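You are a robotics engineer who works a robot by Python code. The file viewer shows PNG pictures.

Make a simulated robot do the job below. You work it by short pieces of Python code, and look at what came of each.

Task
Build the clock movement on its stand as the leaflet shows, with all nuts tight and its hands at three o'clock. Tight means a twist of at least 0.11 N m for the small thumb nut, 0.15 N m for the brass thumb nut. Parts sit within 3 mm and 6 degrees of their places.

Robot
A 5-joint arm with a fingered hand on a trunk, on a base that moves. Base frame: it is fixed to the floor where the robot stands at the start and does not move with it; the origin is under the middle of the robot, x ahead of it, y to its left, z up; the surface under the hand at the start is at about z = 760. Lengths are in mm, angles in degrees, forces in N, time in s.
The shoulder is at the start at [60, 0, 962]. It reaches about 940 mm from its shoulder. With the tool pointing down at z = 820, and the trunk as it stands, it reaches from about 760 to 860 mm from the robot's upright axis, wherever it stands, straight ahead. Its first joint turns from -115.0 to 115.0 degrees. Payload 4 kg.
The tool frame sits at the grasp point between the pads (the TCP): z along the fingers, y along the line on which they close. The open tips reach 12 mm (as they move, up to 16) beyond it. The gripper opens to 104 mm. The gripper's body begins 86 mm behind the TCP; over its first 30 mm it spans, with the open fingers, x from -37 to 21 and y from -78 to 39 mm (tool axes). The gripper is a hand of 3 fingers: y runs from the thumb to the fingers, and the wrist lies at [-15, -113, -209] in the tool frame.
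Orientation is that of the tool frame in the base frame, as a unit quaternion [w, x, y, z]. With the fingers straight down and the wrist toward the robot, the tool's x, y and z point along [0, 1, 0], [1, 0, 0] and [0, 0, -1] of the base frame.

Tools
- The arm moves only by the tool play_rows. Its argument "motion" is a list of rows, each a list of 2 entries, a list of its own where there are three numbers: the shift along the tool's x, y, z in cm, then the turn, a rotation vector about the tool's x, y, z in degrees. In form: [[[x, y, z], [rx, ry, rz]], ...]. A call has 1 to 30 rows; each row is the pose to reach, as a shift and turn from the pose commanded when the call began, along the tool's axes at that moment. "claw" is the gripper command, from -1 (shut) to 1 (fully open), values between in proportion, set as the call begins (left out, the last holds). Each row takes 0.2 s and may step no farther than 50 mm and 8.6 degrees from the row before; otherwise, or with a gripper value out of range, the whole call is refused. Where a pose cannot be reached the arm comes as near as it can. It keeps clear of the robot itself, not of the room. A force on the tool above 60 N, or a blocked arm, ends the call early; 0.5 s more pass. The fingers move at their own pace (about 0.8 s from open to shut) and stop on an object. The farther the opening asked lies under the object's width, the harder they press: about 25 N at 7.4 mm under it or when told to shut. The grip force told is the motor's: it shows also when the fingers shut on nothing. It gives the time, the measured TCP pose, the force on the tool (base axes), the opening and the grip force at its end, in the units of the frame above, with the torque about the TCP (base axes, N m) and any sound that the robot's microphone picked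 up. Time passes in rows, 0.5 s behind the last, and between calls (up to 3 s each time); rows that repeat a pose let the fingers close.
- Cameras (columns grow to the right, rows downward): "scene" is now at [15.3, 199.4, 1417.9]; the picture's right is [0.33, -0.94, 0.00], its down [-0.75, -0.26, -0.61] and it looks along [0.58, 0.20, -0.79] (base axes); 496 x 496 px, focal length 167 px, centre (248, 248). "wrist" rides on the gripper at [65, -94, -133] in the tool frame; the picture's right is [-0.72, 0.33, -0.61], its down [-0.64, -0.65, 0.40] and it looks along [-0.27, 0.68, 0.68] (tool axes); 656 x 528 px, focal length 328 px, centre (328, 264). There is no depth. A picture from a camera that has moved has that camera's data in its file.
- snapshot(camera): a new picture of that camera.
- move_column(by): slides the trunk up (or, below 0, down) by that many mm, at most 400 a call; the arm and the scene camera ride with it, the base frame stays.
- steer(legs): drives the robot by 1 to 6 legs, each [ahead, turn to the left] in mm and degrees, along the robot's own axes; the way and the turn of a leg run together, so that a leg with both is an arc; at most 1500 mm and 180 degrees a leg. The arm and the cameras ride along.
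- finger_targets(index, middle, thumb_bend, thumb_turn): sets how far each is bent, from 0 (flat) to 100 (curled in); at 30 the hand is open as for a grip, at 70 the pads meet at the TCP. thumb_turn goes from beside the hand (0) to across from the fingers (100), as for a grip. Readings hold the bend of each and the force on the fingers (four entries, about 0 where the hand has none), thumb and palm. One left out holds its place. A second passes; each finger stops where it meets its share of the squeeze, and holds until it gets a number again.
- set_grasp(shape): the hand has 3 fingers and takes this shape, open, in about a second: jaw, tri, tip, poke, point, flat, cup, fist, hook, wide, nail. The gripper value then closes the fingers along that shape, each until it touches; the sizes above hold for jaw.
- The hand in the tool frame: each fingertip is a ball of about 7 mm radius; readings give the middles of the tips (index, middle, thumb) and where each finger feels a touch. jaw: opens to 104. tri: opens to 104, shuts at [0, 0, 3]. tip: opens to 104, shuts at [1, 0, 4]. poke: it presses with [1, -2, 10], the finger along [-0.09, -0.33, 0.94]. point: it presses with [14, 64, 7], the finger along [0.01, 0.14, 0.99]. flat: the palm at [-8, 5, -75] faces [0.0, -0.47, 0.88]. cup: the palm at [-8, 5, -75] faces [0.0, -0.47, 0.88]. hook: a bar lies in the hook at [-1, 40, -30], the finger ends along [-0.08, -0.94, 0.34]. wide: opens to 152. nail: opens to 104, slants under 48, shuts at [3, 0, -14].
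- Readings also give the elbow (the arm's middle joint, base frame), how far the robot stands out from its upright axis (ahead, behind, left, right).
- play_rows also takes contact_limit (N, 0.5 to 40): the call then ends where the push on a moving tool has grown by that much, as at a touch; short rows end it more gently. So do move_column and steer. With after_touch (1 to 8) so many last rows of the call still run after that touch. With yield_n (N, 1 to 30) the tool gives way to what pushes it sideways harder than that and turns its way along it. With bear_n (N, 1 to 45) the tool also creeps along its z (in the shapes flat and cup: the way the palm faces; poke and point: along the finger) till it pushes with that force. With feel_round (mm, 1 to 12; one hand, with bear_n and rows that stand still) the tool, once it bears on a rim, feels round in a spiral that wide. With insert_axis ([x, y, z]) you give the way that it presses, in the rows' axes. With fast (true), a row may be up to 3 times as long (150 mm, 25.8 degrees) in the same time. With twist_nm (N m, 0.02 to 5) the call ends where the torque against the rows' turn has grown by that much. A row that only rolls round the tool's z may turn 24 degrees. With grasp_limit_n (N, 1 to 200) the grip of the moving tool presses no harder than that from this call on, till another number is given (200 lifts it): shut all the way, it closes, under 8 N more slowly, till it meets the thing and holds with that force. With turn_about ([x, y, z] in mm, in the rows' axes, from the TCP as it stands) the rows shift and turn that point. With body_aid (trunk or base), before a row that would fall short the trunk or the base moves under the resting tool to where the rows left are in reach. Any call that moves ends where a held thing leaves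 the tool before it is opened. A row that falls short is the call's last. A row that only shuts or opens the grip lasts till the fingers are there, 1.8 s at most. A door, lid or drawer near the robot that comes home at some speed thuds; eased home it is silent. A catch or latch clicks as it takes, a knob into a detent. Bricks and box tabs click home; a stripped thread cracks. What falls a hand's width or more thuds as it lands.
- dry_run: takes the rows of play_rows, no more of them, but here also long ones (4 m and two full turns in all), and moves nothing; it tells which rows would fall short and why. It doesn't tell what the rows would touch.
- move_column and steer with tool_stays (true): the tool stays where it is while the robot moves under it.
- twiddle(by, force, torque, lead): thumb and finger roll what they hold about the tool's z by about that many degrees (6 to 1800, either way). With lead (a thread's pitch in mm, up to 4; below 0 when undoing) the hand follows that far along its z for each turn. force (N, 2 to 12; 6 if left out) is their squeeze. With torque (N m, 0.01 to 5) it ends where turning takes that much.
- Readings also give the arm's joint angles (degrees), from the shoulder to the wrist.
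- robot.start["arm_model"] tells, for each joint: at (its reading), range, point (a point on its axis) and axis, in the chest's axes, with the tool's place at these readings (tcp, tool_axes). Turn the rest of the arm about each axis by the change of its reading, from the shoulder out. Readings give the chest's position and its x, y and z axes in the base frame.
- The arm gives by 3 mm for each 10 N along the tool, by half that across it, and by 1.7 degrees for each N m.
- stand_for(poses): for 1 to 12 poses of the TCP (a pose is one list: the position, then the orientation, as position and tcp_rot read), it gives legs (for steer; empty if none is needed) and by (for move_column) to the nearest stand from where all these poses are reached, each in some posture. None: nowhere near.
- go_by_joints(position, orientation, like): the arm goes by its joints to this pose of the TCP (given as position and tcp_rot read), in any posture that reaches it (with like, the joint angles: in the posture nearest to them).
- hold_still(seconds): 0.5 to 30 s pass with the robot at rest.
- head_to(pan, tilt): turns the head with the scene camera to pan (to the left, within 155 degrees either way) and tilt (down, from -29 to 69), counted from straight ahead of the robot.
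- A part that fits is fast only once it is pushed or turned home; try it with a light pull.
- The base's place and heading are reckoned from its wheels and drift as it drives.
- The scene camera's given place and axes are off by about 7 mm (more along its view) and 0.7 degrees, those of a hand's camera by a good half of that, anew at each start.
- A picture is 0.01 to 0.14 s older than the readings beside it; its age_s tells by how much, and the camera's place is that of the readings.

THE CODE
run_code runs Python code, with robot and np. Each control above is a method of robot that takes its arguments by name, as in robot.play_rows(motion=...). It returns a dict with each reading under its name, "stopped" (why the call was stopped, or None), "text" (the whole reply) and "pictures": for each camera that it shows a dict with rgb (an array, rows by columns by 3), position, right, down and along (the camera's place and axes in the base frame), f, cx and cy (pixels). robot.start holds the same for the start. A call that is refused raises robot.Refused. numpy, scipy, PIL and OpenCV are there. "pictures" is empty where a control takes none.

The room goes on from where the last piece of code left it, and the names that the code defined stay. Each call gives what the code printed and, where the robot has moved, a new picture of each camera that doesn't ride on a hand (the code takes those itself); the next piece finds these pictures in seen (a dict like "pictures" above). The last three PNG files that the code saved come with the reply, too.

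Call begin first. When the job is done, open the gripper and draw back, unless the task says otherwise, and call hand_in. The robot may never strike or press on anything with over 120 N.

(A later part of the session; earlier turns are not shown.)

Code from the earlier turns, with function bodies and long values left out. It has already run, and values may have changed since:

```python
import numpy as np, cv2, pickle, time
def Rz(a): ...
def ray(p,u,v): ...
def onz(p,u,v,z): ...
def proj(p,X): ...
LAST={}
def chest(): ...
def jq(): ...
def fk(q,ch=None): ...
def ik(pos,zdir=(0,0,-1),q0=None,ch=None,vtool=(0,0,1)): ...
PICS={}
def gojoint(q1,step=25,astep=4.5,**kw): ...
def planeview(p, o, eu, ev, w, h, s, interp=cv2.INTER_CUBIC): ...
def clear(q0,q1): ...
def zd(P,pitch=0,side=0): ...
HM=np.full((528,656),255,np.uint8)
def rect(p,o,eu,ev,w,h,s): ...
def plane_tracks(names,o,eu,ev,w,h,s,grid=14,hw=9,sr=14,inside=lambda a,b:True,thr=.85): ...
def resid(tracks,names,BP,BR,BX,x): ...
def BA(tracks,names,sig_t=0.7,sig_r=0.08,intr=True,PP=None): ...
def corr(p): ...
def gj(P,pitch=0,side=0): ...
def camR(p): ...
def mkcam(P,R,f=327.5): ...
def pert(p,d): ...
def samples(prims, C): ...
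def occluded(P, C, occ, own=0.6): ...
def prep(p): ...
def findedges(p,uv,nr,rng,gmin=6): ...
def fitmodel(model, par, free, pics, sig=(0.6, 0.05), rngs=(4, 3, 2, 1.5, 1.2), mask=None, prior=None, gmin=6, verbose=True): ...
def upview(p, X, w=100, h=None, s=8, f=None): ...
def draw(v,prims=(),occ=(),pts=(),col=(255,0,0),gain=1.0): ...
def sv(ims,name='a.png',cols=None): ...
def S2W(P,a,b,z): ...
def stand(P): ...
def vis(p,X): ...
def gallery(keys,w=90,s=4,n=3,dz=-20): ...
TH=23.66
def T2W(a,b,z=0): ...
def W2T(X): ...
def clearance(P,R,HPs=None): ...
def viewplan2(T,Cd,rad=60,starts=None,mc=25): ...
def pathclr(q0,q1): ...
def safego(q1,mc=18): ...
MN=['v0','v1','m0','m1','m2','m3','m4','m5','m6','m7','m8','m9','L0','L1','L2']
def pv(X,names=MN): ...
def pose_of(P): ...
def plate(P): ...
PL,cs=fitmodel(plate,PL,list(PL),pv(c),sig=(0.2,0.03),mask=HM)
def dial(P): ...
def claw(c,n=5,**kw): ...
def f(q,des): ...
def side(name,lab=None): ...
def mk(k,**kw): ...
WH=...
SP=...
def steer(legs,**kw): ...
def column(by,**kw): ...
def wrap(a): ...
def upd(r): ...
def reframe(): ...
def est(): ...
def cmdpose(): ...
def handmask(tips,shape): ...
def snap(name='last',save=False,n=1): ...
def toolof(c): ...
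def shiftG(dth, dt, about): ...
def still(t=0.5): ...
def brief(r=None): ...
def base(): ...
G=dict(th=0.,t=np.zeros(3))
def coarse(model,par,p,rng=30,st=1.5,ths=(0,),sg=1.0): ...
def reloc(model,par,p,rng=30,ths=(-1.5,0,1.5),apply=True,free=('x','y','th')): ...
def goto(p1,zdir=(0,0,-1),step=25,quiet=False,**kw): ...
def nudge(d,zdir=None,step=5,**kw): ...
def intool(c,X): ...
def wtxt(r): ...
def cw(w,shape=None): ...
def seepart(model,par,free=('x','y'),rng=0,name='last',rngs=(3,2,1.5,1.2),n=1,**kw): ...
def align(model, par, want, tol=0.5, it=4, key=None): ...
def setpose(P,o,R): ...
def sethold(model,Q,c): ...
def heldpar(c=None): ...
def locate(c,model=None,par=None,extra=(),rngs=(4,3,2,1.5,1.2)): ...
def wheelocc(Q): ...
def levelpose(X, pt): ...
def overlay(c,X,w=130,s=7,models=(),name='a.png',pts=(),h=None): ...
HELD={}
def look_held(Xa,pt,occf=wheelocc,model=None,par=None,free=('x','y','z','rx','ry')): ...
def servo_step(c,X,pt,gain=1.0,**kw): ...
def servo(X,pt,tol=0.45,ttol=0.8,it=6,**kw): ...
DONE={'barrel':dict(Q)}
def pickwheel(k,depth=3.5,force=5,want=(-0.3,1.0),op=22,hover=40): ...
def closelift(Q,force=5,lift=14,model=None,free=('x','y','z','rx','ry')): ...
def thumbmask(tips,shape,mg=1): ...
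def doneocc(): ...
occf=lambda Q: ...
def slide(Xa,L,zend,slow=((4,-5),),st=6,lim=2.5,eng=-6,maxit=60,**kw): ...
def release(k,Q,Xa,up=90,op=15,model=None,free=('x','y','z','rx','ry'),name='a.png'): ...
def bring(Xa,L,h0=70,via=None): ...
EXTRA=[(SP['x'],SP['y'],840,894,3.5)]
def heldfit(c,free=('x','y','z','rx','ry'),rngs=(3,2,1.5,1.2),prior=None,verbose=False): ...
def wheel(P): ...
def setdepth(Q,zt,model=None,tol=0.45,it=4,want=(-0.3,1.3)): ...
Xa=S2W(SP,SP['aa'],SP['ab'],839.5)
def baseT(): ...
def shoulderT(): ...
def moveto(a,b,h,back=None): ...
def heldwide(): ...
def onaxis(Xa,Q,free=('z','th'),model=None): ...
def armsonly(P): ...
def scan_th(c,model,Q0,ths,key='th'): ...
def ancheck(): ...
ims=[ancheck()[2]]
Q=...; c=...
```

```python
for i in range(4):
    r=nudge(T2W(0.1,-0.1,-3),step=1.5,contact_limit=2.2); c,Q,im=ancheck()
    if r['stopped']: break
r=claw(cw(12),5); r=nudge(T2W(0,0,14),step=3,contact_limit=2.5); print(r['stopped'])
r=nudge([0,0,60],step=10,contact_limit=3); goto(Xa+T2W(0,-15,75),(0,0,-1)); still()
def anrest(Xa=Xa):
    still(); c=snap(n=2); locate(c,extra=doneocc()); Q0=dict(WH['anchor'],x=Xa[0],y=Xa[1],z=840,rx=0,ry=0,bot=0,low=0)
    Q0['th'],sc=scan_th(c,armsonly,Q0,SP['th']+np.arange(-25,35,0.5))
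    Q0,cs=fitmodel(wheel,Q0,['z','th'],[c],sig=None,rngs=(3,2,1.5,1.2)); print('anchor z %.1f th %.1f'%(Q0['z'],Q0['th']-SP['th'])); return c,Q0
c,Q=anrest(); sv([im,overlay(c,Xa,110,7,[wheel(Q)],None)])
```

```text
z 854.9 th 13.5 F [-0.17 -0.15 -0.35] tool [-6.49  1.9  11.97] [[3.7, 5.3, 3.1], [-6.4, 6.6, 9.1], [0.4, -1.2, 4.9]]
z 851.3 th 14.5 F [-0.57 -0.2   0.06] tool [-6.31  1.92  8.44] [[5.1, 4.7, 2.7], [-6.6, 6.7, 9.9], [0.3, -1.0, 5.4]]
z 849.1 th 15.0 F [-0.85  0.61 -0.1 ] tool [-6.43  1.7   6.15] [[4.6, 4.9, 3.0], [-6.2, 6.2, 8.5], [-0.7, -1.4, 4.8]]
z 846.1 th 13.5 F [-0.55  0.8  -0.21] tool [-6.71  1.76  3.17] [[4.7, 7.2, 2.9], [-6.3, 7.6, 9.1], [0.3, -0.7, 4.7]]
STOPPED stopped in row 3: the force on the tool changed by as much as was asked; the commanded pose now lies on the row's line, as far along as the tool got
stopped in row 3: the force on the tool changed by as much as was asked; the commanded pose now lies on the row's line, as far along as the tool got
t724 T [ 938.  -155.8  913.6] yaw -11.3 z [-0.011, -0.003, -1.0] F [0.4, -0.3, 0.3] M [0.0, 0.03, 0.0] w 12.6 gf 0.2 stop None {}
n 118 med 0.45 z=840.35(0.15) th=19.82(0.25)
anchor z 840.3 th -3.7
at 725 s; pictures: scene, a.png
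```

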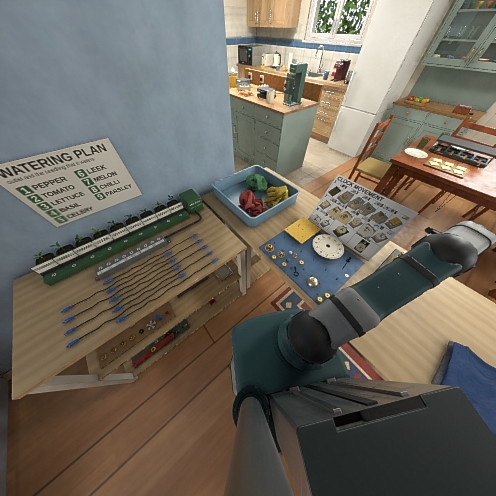

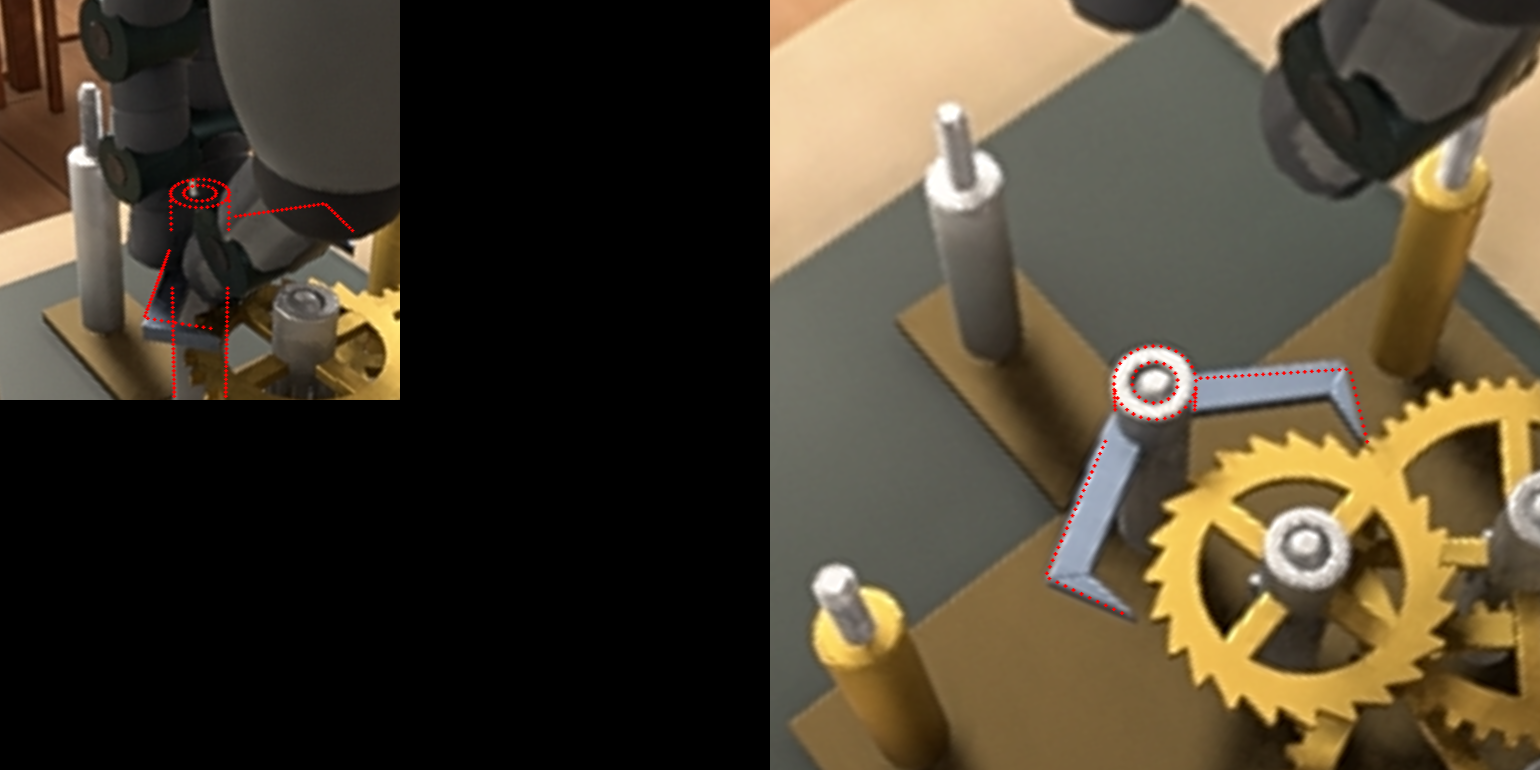

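```python
def standall(P):
    pr,oc=stand(P); return pr,list(oc)+doneocc()
cs_=[]
for d,pi,si in [((10,-50,80),0,0),((30,-30,85),-8,15),((-20,-10,80),10,-15)]:
    X=Xa+T2W(*d); goto(X,zd(X,pi,si),quiet=True); still(); c=snap('k%d'%len(cs_),n=2); locate(c,extra=doneocc()); print(locate.d,locate.n); cs_.append(c)
Q0=dict(Q,z=839)
Q0,cs=fitmodel(wheel,Q0,['x','y','z','th'],cs_,sig=None,rngs=(3,2,1.5,1.2)); print(W2T(pose_of(Q0)[0]-Xa),Q0['th']-SP['th']); DONE['anchor']=Q0
for k in ('barrel','centre','third','escape'):
    q_,cs=fitmodel(wheel,dict(DONE[k],low=0,bot=0),['x','y','z'],cs_,sig=None,rngs=(3,2,1.5,1.2),verbose=False); print(k,Rz(-SP['th'])@(pose_of(q_)[0]-S2W(SP,0,0,0)))
sv([planeview(c,S2W(SP,60,0,829),Rz(SP['th'])@[0,-1,0],Rz(SP['th'])@[-1,0,0],80,80,5) for c in cs_])
```

```text
[ 1.2   0.52 -0.05] 229
Traceback (most recent call last):
  File "code78", line 6, in <module>
    X=Xa+T2W(*d); goto(X,zd(X,pi,si),quiet=True); still(); c=snap('k%d'%len(cs_),n=2); locate(c,extra=doneocc()); print(locate.d,locate.n); cs_.append(c)
                  ~~~~^^^^^^^^^^^^^^^^^^^^^^^^^^
Exception: unreachable [956.78 232.23 924.5 ] [74.67 79.39 12.29 60.44 24.18] 15.7
at 727 s; pictures: scene
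```

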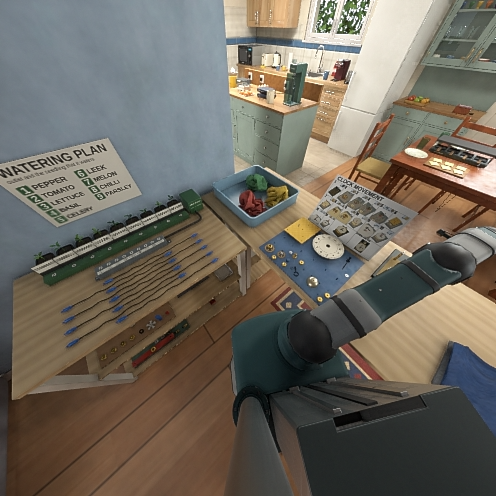

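```python
for d,pi,si in [((-20,-50,85),0,15),((-20,-10,85),10,-15)]:
    X=Xa+T2W(*d); goto(X,zd(X,pi,si),quiet=True); still(); c=snap('k%d'%len(cs_),n=2); locate(c,extra=doneocc()); print(locate.d,locate.n); cs_.append(c)
Q0=dict(Q,z=839)
Q0,cs=fitmodel(wheel,Q0,['x','y','z','th'],cs_,sig=None,rngs=(3,2,1.5,1.2)); print(W2T(pose_of(Q0)[0]-Xa),Q0['th']-SP['th']); DONE['anchor']=Q0
for k in ('barrel','centre','third','escape'):
    q_,cs=fitmodel(wheel,dict(DONE[k],low=0,bot=0),['x','y','z'],cs_,sig=None,rngs=(3,2,1.5,1.2),verbose=False); print(k,Rz(-SP['th'])@(pose_of(q_)[0]-S2W(SP,0,0,0)))
sv([planeview(c,S2W(SP,60,0,829),Rz(SP['th'])@[0,-1,0],Rz(SP['th'])@[-1,0,0],80,80,5) for c in cs_])
```

```text
[0.75 0.32 0.4 ] 254
[ 1.02  0.61 -0.13] 236
n 377 med 0.32 x=918.15(0.07) y=247.97(0.03) z=838.79(0.15) th=21.25(0.14)
[ 0.93 -0.08 -0.71] -2.28434975487313
barrel [-46.21   0.22 838.3 ]
centre [ -0.14  -0.24 838.65]
third [ 28.48 -28.32 838.65]
escape [ 45.89   1.23 838.58]
at 733 s; pictures: scene, a.png
```

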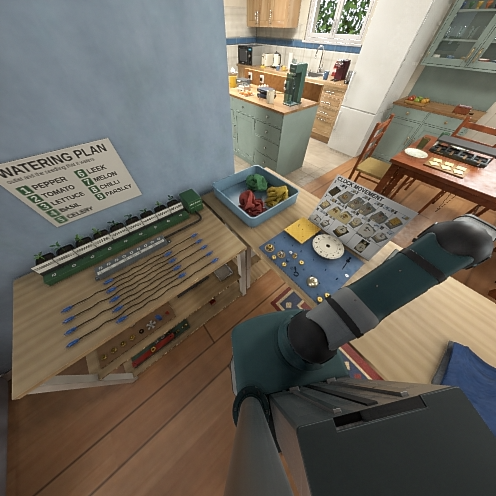

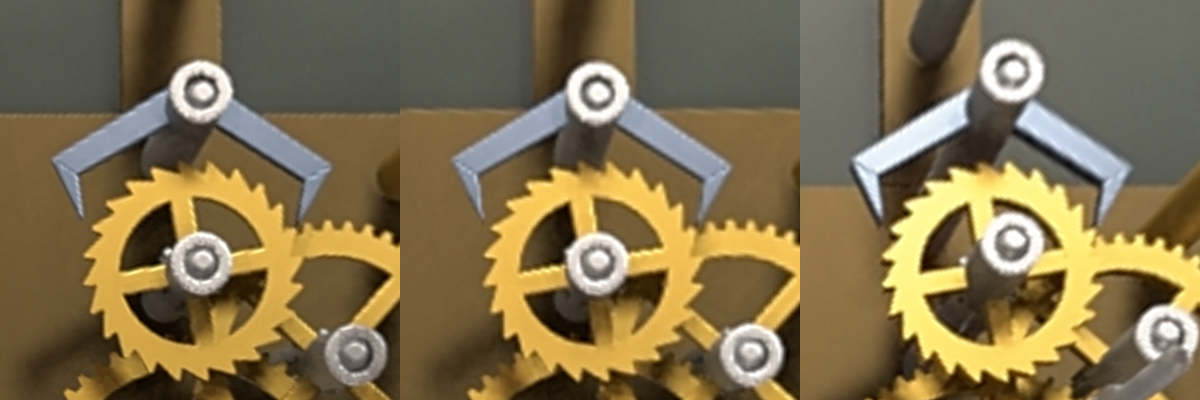

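```python
SP['aa']=78.8
PL,cs=fitmodel(plate,PL,['x','y','z','th'],pv([PL['x'],PL['y'],PL['z']],MN+['h30','f3']),sig=(0.2,0.03),mask=HM)
o,R=pose_of(PL); print(W2T(o))
v=upview(PICS['f2'],o+R@[-90,0,-8],170,70,7.5); sv(draw(v,*plate(PL),gain=1.8),'a.png')
V2=v
ims=[]
for n in ('m2','m1','m4','h30','m3'):
    if vis(PICS[n],o+R@[-90,-30,-8]): ims.append(draw(upview(PICS[n],o+R@[-80,0,-8],190,90,3.3),gain=1.8))
sv(ims,'b.png',2)
```

```text
n 1093 med 0.10 x=514.13(0.11) y=621.37(0.11) z=785.53(0.13) th=23.67(0.03)
[720.27 362.82 785.53]
at 733 s; pictures: a.png, b.png
```

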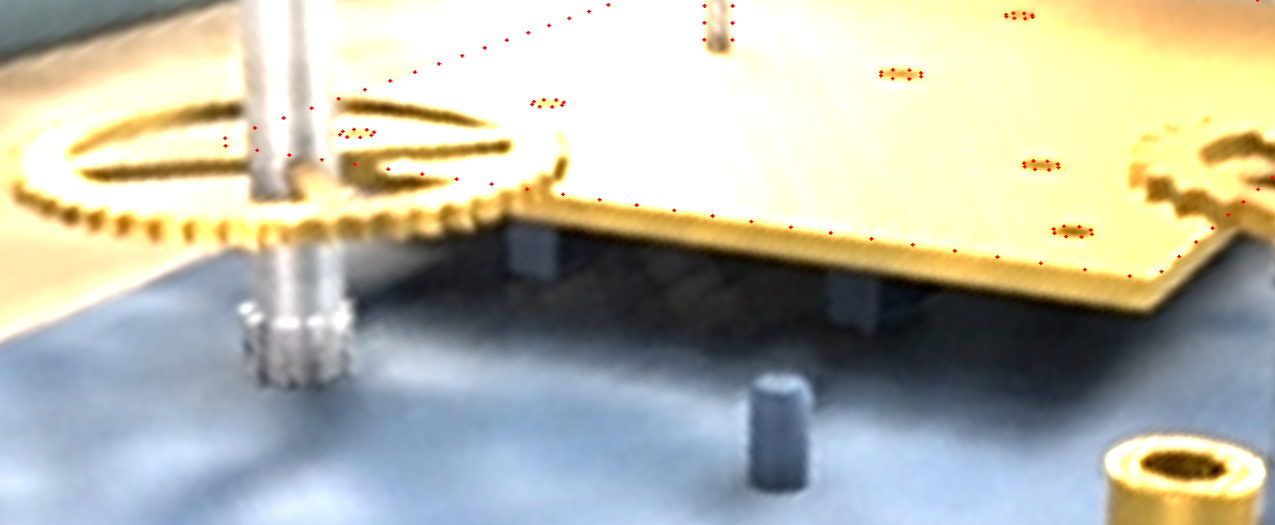

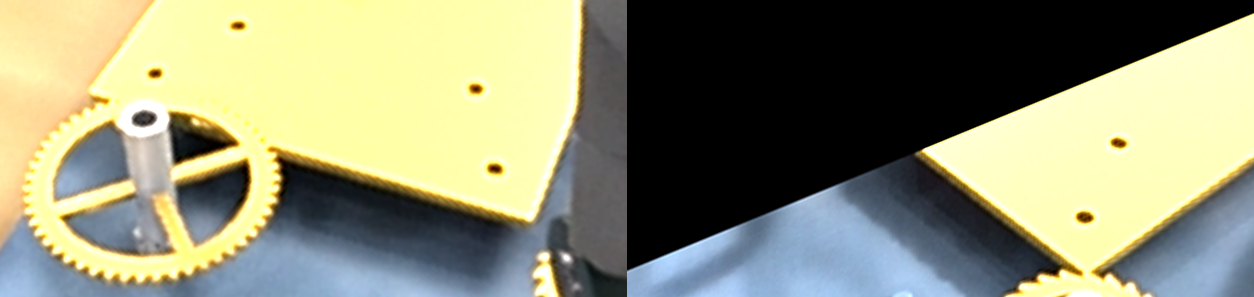

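```python
for uv in [(508,274),(557,280),(828,324),(876,331),(925,318)]: print(R.T@(onz(V2,*uv,767.3)-o))
for uv in [(1149,277),(1149,311)]:
    O_,d=ray(V2,*uv); X=o+R@[-90,-70,0]; t=(X-O_)[:2]@d[:2]/(d[:2]@d[:2]); print(O_+t*d-X)
goto(T2W(720,-100,1060),quiet=True)
ims=[];SV={}
for pan,tilt in [(-140,45),(-100,50)]:
    upd(robot.head_to(pan=pan,tilt=tilt)); s_=robot.snapshot(camera='scene')['pictures']['scene']; Rg=Rz(G['th'])
    s_=dict(s_); s_.update(position=Rg@s_['position']+G['t'],right=Rg@s_['right'],down=Rg@s_['down'],along=Rg@s_['along']); SV[pan]=s_; ims.append(cv2.resize(s_['rgb'],None,fx=1.5,fy=1.5))
sv(ims)
```

```text
[-74.12  29.92 -18.23]
[-73.29  22.18 -18.23]
[-73.35 -20.53 -18.23]
[-73.05 -27.49 -18.23]
[-64.61 -31.16 -18.23]
[-0.16  0.19  0.18]
[-0.    0.01 -4.09]
at 739 s; pictures: scene, a.png
```

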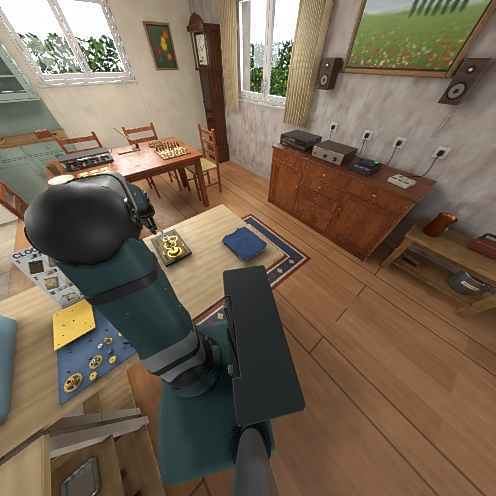

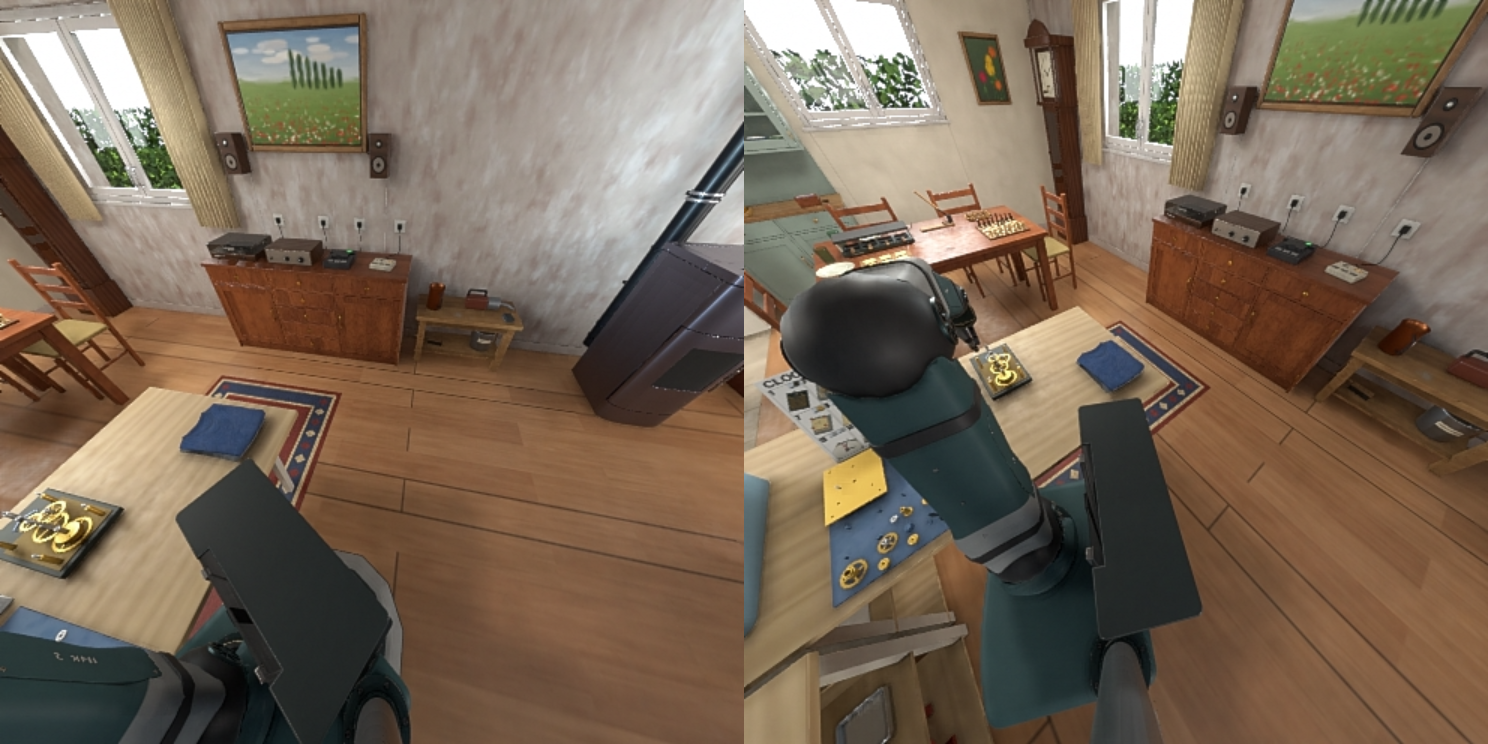

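```python
a=SV[-140]; b=SV[-100]
for n,p_,u,v,z in [('sideboard L',a,241,345,0),('sideboard R',a,397,364,0),('table BR',a,148,387,760),('table BR2',b,1077-744,307,760),('leg foot',a,289,492,0),('rug corner',a,340,393,0),('bench',a,493,370,0),('chair',a,143,364,0),('dining leg',a,128,401,0),('cloth',a,248,460,775),('cloth2',a,180,447,775),('stove',a,600,420,0)]:
    print(n,W2T(onz(p_,u/1.5,v/1.5,z)).round(0))
s0_=robot.start['pictures']['scene']; print('leg',W2T(onz(s0_,334,301,0)),W2T(onz(s0_,428,274,760)))
print(baseT())
```

```text
sideboard L [ 1646. -1759.     0.]
sideboard R [  103. -1793.     0.]
table BR [1070. -626.  760.]
table BR2 [1040. -625.  760.]
leg foot [ 589. -560.    0.]
rug corner [  512. -1360.     0.]
bench [ -742. -1885.     0.]
chair [ 2366. -1334.     0.]
dining leg [2127. -948.    0.]
cloth [ 469. -410.  775.]
cloth2 [ 720. -406.  775.]
stove [-1444. -1491.     0.]
leg [ 553.58 -602.5     0.  ] [ 394.41 -649.64  760.  ]
[158.94 -69.12  61.6 ]
at 739 s; pictures: none, as the robot has not moved
```

```python
upd(robot.head_to(pan=-40,tilt=55))
upd(robot.set_grasp(shape='tip')); claw(cw(2),5)
goto(T2W(640,150,950),quiet=True); goto(T2W(680,301,860),quiet=True); still(); p=snap()
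Qp=coarse(plate,PL,p,10,1); Qp,cs=fitmodel(plate,Qp,['x','y','th'],[p],sig=None,rngs=(3,2,1.5,1.2)); print(W2T(pose_of(Qp)[0]-pose_of(PL)[0]),Qp['th']-PL['th'])
o,R=pose_of(Qp); X=o+R@[-30,-61,0]
goto(X+[0,0,17],step=10); F0=np.array(still(2)['mean force'])
for i in range(12):
    nudge([0,0,-1]); r=still(1.0); f=np.array(r['mean force'])-F0; print('%.1f'%est()[0][2],f,r.get('touch'))
    if f[2]>9 or est()[0][2]<794.5: break
p=snap(); tp=LAST.get('touch'); P,Rt=est()
for t in tp or []:
    if t: print('touch at',R.T@(P+Rt@t-o))
nudge([0,0,6],step=1); nudge([0,0,50],step=10)
overlay(p,o,260,3.5,[plate(Qp)]);
```

```text
n 147 med 0.10 x=512.84(0.05) y=620.84(0.06) th=23.76(0.05)
[-1.39  0.03  0.  ] 0.09188471745626714
t756 T [684.2 300.8 802. ] yaw 31.3 z [-0.005, -0.005, -1.0] F [0.2, -0.3, 0.3] M [-0.04, 0.01, 0.0] w 0.1 gf 5.1 stop None {}
802.3 [-0.1   0.14 -0.31] None
800.5 [-0.22 -0.01  0.11] None
800.5 [-0.3  -0.06 -0.09] None
800.3 [ 0.23 -0.17 -0.07] None
799.4 [-0.07 -0.05  2.41] None
799.4 [0.78 0.16 2.52] None
799.1 [1.44 0.26 6.13] None
799.1 [1.29 0.25 5.97] None
798.5 [ 0.93 -1.13  9.01] [[1.9, 3.4, 8.2], None, None]
touch at [-32.4  -58.13   4.76]
at 774 s; pictures: scene, a.png
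```

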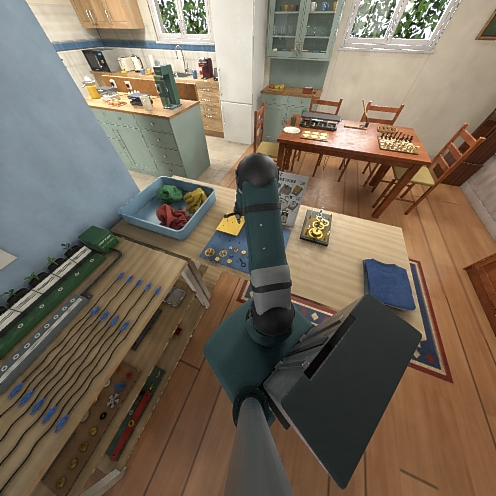

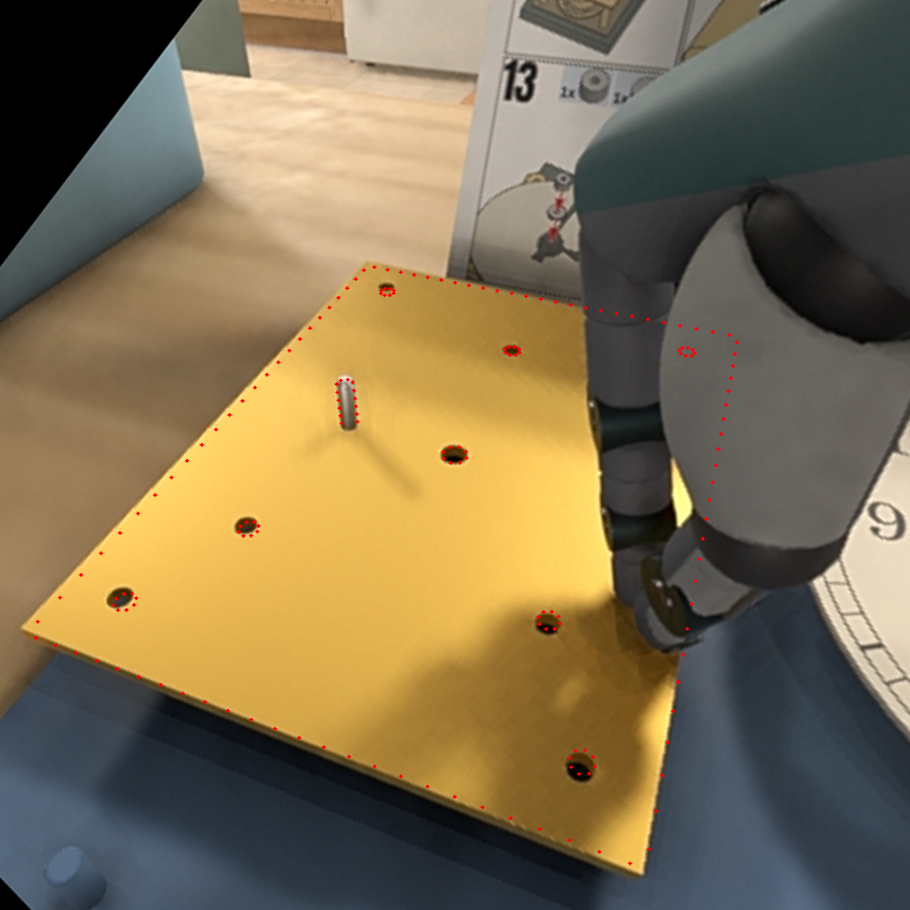

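```python
upd(robot.set_grasp(shape='poke')); still(); print(LAST['fingertips'],LAST['bend'])
PL0=dict(PL)
def seeplate(P0,rng=12,ths=(0,),name='last'):
    still(); p=snap(name,n=1); Q=coarse(plate,P0,p,rng,1.5,ths=ths); Q,cs=fitmodel(plate,Q,['x','y','th'],[p],sig=None,rngs=(5,4,3,2,1.5,1.2),verbose=False)
    print('plate shift',W2T(pose_of(Q)[0]-pose_of(PL0)[0]),'th %.1f'%(Q['th']-PL0['th']),'med %.2f'%fitmodel.med); return Q,p
def pushplate(Q,pt,dr,dist,turn):
    o,R=pose_of(Q); tip=np.array(LAST['fingertips'][0])+[0,0,1.5]
    X0=o+R@np.array([pt[0]-dr[0]*13,pt[1]-dr[1]*13,-2.0])
    def tcp(X): 
        q,e=ik(X); return X-fk(q)[1]@tip
    goto(tcp(X0)+[0,0,50],quiet=True); goto(tcp(X0)+[0,0,20],step=15,quiet=True); r=goto(tcp(X0),step=4,quiet=True,contact_limit=2.5); assert not r['stopped']
    d=R@Rz(turn/2)@np.array([dr[0],dr[1],0]); r=goto(tcp(X0+d*(dist+5.7)),step=3,contact_limit=14)
    nudge(-d*5); nudge([0,0,55],step=15)
PL,p=seeplate(PL)
pushplate(PL,(-75,-70),(0,1),24,-9)
PL,p=seeplate(PL,20,ths=np.arange(-16,0,2))
overlay(p,pose_of(PL)[0],280,3.2,[plate(PL)]);
```

```text
[[0.2, 12.3, 6.4], [-8.9, -2.8, -47.7], [36.1, 38.8, -29.7]] [60.0, 93.0, 0.0, 9.0]
plate shift [-2.09  0.76  0.  ] th 0.1 med 0.11
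t783 T [630.7 301.8 793.4] yaw 34.0 z [-0.007, -0.002, -1.0] F [1.2, -1.5, 1.1] M [-0.01, -0.01, -0.02] w 0.1 gf 0.1 stop None {'touch': [[5.2, 5.7, 6.6], None, None]}
plate shift [-1.5   9.24  0.  ] th -6.1 med 0.10
at 786 s; pictures: scene, a.png
```

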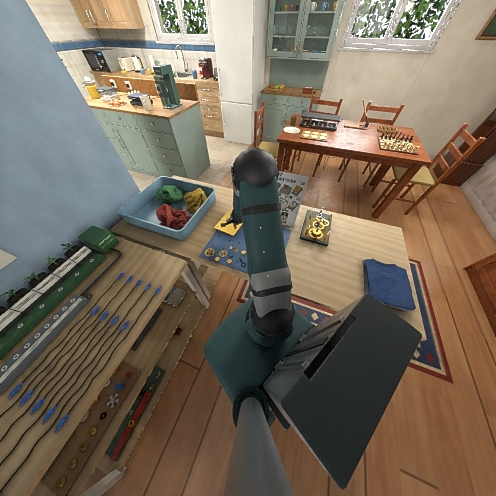

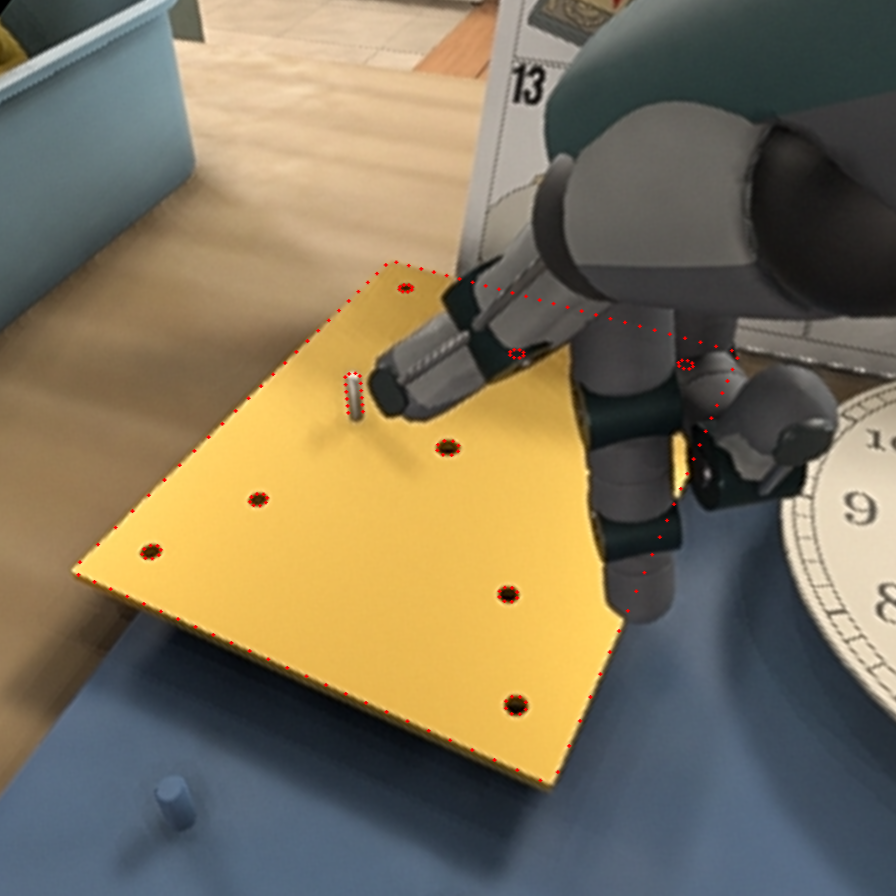

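```python
print(LAST['fingertips'], 'basket',W2T(onz(PICS['m2'],404,37,760)),W2T(onz(PICS['m2'],160,6,760)))
pushplate(PL,(70,70),(0,-1),36,-13)
PL,p=seeplate(PL,24,ths=np.arange(-20,-4,2))
overlay(p,pose_of(PL)[0],280,3.2,[plate(PL)]);
```

```text
[[1.5, 10.1, 6.0], [-9.5, -4.0, -46.7], [35.6, 39.3, -30.1]] basket [905.81 579.58 760.  ] [514.52 575.32 760.  ]
t794 T [776.4 399.4 791. ] yaw 34.0 z [-0.007, -0.005, -1.0] F [1.0, 1.9, 0.4] M [0.01, 0.0, -0.01] w 0.1 gf 0.0 stop None {'touch': [[0.1, -6.9, 4.1], None, None]}
plate shift [-3.95 18.27  0.  ] th -19.9 med 0.30
at 796 s; pictures: scene, a.png
```

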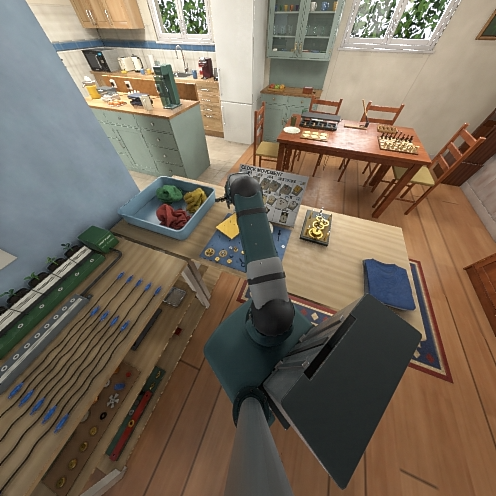

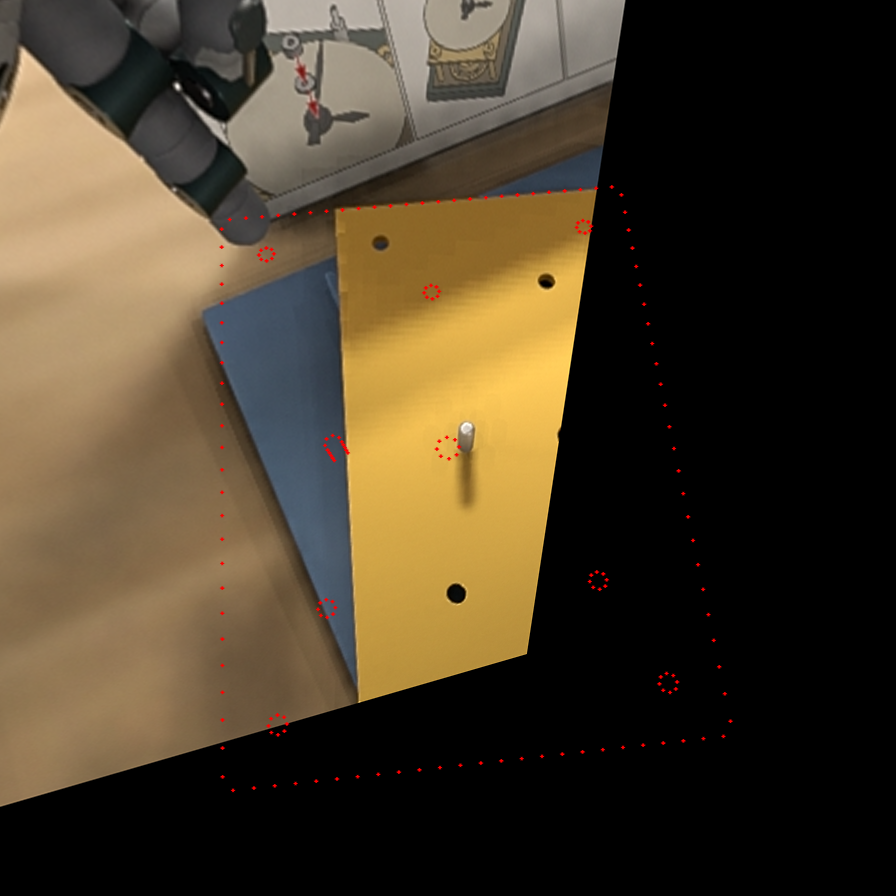

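```python
print(LAST['fingertips'],LAST['bend'])
VP=T2W(690,260,900); goto(VP,quiet=True)
PL=dict(PL); PL['x'],PL['y']=(pose_of(PL0)[0]+T2W(-5,-15))[:2]
PL,p=seeplate(PL,21,ths=np.arange(-6,7,2)); print(LAST['fingertips'],LAST['bend'])
overlay(p,pose_of(PL)[0],280,3.2,[plate(PL)]);
```

```text
[[2.2, 3.7, 4.3], [-9.5, -4.0, -46.7], [37.6, 38.4, -30.1]] [68.0, 93.0, 0.0, 9.0]
plate shift [-17.4  -18.19   0.  ] th -20.4 med 0.12
[[2.2, 3.7, 4.3], [-9.5, -4.0, -46.7], [36.4, 38.9, -30.2]] [68.0, 93.0, 0.0, 8.0]
at 799 s; pictures: scene, a.png
```

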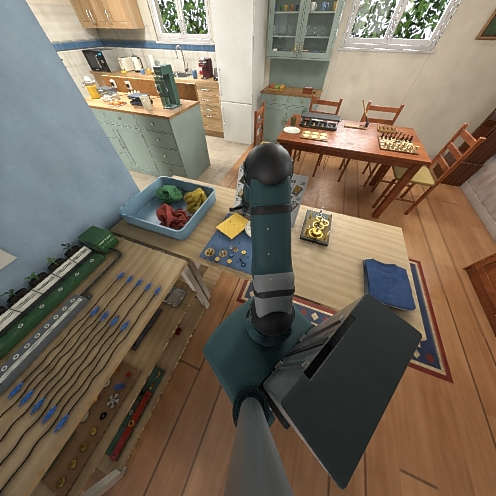

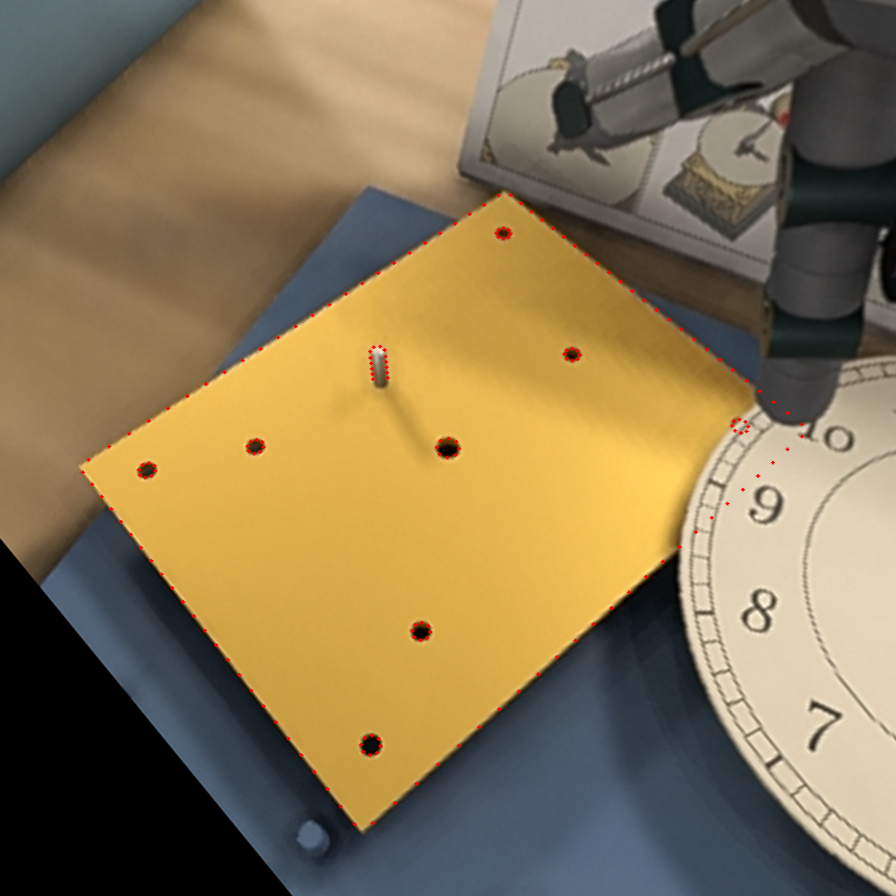

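```python
pushplate(PL,(-78,-70),(0,1),42,-15)
goto(VP,quiet=True)
PL=dict(PL); PL['x'],PL['y']=(pose_of(PL)[0]+T2W(10,20))[:2]
PL,p=seeplate(PL,21,ths=np.arange(-22,-8,2)); print(LAST['fingertips'],LAST['bend'])
overlay(p,pose_of(PL)[0],280,3.2,[plate(PL)]);
```

```text
t807 T [617.1 332.7 791.3] yaw 37.3 z [-0.005, 0.0, -1.0] F [0.4, -0.8, -0.2] M [0.0, 0.01, -0.01] w 0.1 gf 0.1 stop None {}
plate shift [-7.18 -1.2   0.  ] th -37.2 med 0.11
[[2.1, 6.8, 5.6], [-9.5, -4.0, -46.7], [36.8, 38.5, -30.0]] [65.0, 93.0, 0.0, 8.0]
at 811 s; pictures: scene, a.png
```

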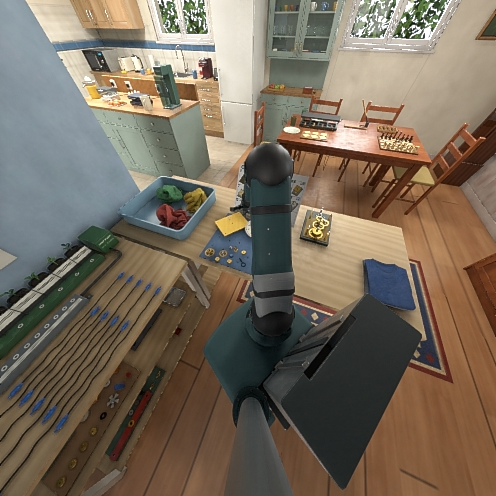

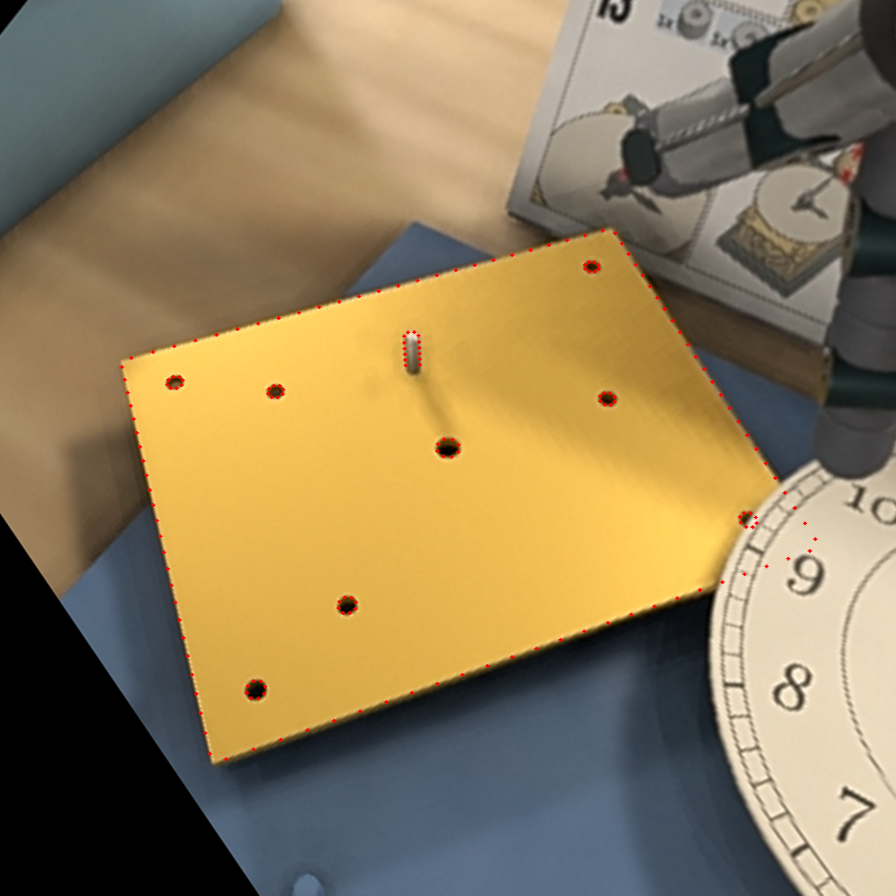

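```python
pushplate(PL,(-65,-70),(0,1),17,-6)
goto(VP,quiet=True)
PL=dict(PL); PL['x'],PL['y']=(pose_of(PL)[0]+T2W(6,8))[:2]
PL,p=seeplate(PL,12,ths=np.arange(-10,0,2))
overlay(p,pose_of(PL)[0],280,3.2,[plate(PL)]);
o,R=pose_of(PL); az=PL['th']+90-TH; print(W2T(o),az)
for D in (650,700,740): print(D,W2T(o-R@[0,D,0]+R@[15,0,0]))
```

```text
t817 T [616.  345.3 792.7] yaw 38.4 z [-0.009, -0.003, -1.0] F [-0.6, -1.2, 0.3] M [-0.02, 0.04, 0.04] w 0.1 gf 0.0 stop None {'touch': [[4.6, 8.0, 6.0], None, None]}
plate shift [-3.9   1.87  0.  ] th -40.7 med 0.20
[716.38 364.69 785.53] 49.35854017303376
650 [ 304.4  -138.3   785.53]
700 [ 271.83 -176.24  785.53]
740 [ 245.78 -206.59  785.53]
at 822 s; pictures: scene, a.png
```

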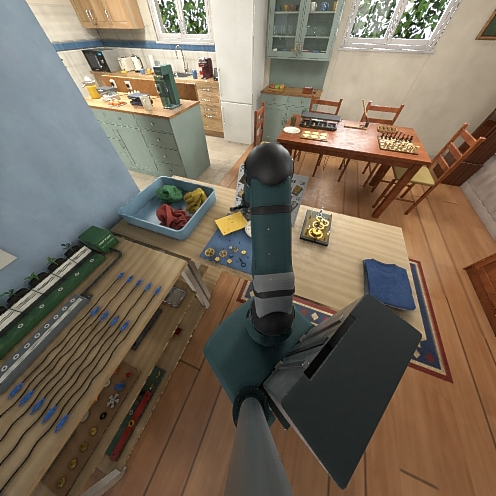

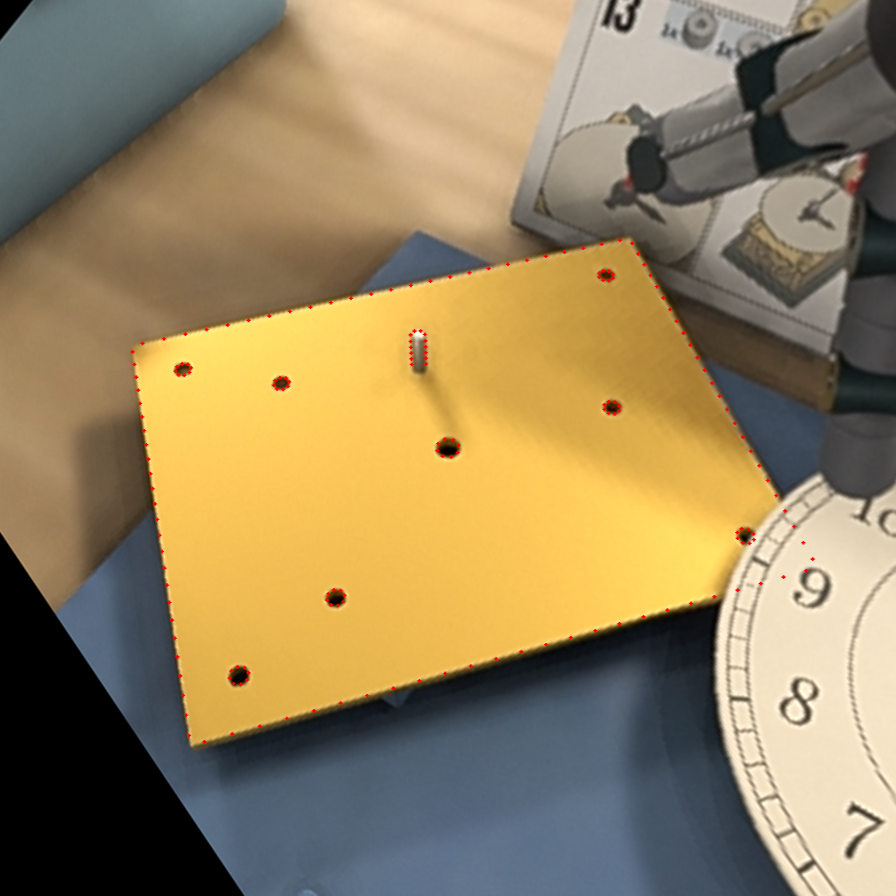

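```python
def tuck(j0=0,r=470,z=1120):
    P,R=cmdpose()
    if P[2]<960: nudge([0,0,960-P[2]],step=20)
    c,C=chest(); az=np.radians(-jq()[0]); X=c+C@[60+r*np.cos(az),r*np.sin(az),0]; X[2]=z
    q,e=ik(X); assert e<0.5; gojoint(q); q[0]=j0; gojoint(q)
def dialrim(P):
    o,R=pose_of(P); return [('circ',o,P['rh'],40,R),('circ',o,P['r2'],120,R)],[]
upd(robot.set_grasp(shape='jaw')); claw(-0.6)
tuck(30)
moveto(186,-207,0,back=True)
gojoint(np.r_[-20,jq()[1:]]); goto(T2W(760,-190,960),quiet=True); still(); p=snap(); Qs=reloc(standall,SP,p,rng=45,ths=(-4,-2,0,2,4))
still(); p=snap(); locate(p,extra=doneocc()); print(locate.d,locate.n,baseT(),shoulderT())
overlay(p,S2W(SP,0,0,820),260,3.5,[standall(SP)]);
```

```text
base [185.7, 6.6, 121.4] None
base [251.2, -114.8, 121.4] None
base [254.5, -116.3, 22.1] None
base [252.2, -116.3, 21.3] None
baseT [ 182.82 -205.32    0.3 ] shoulder [ 245.08 -206.21 1091.4 ]
n 411 med 0.18 x=832.88(0.05) y=228.76(0.04) th=25.00(0.03)
shift [  6.86 -17.75   0.  ] -1.46
[ 0.03 -0.37  0.13] 388 [ 187.84 -205.88   -1.16] [ 250.06 -208.35 1091.4 ]
at 855 s; pictures: scene, a.png
```

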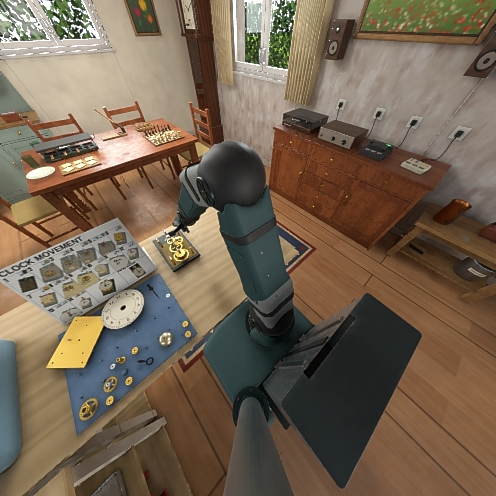

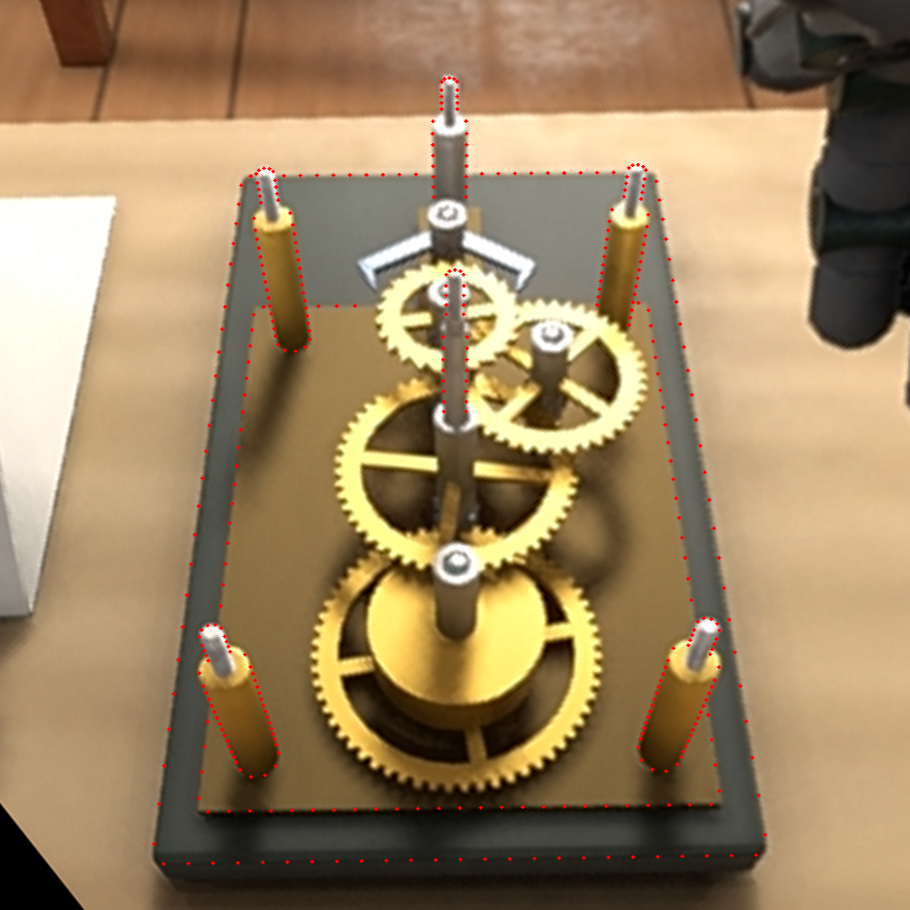

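```python
tuck(-20)
q=np.array([-39.,-14,125,-111,52]); r=gojoint(q); upd(robot.head_to(pan=float(pan),tilt=float(tilt)))
def side(name):
    r=still(0.7); P,R=fk(jq()); ps=[robot.snapshot(camera='scene')['pictures']['scene'] for i in range(2)]; p=dict(ps[0]); p['rgb']=np.mean([a['rgb'] for a in ps],0).astype(np.uint8); Rg=Rz(G['th'])
    p.update(position=Rg@p['position']+G['t'],right=Rg@p['right'],down=Rg@p['down'],along=Rg@p['along'])
    im=planeview(p,P+R@[0,0,-39],R[:,1],R[:,2],230,100,3.0).copy()
    for f_ in r['fingertips']:
        u=(np.array([f_[1],f_[2]+30])+[115,50])*3.0; cv2.circle(im,(int(u[0]),int(u[1])),2,(255,0,0),-1)
    cv2.putText(im,name+' '+str(r['bend']),(3,14),0,0.5,(255,255,0)); print(name,r['bend'],r['fingertips']); return im
ims=[]
upd(robot.set_grasp(shape='wide')); claw(1); ims.append(side('wide1'))
upd(robot.finger_targets(thumb_bend=17)); ims.append(side('wide+t17'))
upd(robot.finger_targets(thumb_bend=24)); ims.append(side('wide+t24'))
upd(robot.finger_targets(index=14,middle=17)); ims.append(side('f14,17+t24'))
upd(robot.set_grasp(shape='wide')); claw(0.62); ims.append(side('wide123'))
claw(0.38); ims.append(side('wide105'))
sv(ims,'a.png',2)
```

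```text
wide1 [14.0, 16.0, 100.0, 0.0] [[5.5, 82.2, -14.2], [-10.4, 82.9, -13.2], [-7.0, 42.1, -42.5]]
wide+t17 [6.0, 16.0, 85.0, 6.0] [[13.1, 89.6, -21.5], [-11.0, 83.2, -13.5], [4.7, 58.8, -52.0]]
wide+t24 [7.0, 16.0, 86.0, 6.0] [[13.0, 89.4, -21.3], [-11.0, 83.2, -13.5], [3.3, 58.6, -50.6]]
f14,17+t24 [0.0, 18.0, 77.0, 6.0] [[15.8, 96.6, -26.4], [-11.3, 79.5, -4.2], [12.3, 59.3, -47.2]]
wide123 [25.0, 25.0, 0.0, 100.0] [[6.1, 68.3, -3.1], [-11.2, 69.5, -1.2], [-0.2, -68.5, -3.7]]
wide105 [31.0, 30.0, 35.0, 97.0] [[6.0, 56.5, 3.1], [-10.5, 59.9, 4.3], [0.2, -61.0, 0.8]]
at 892 s; pictures: scene, a.png
```

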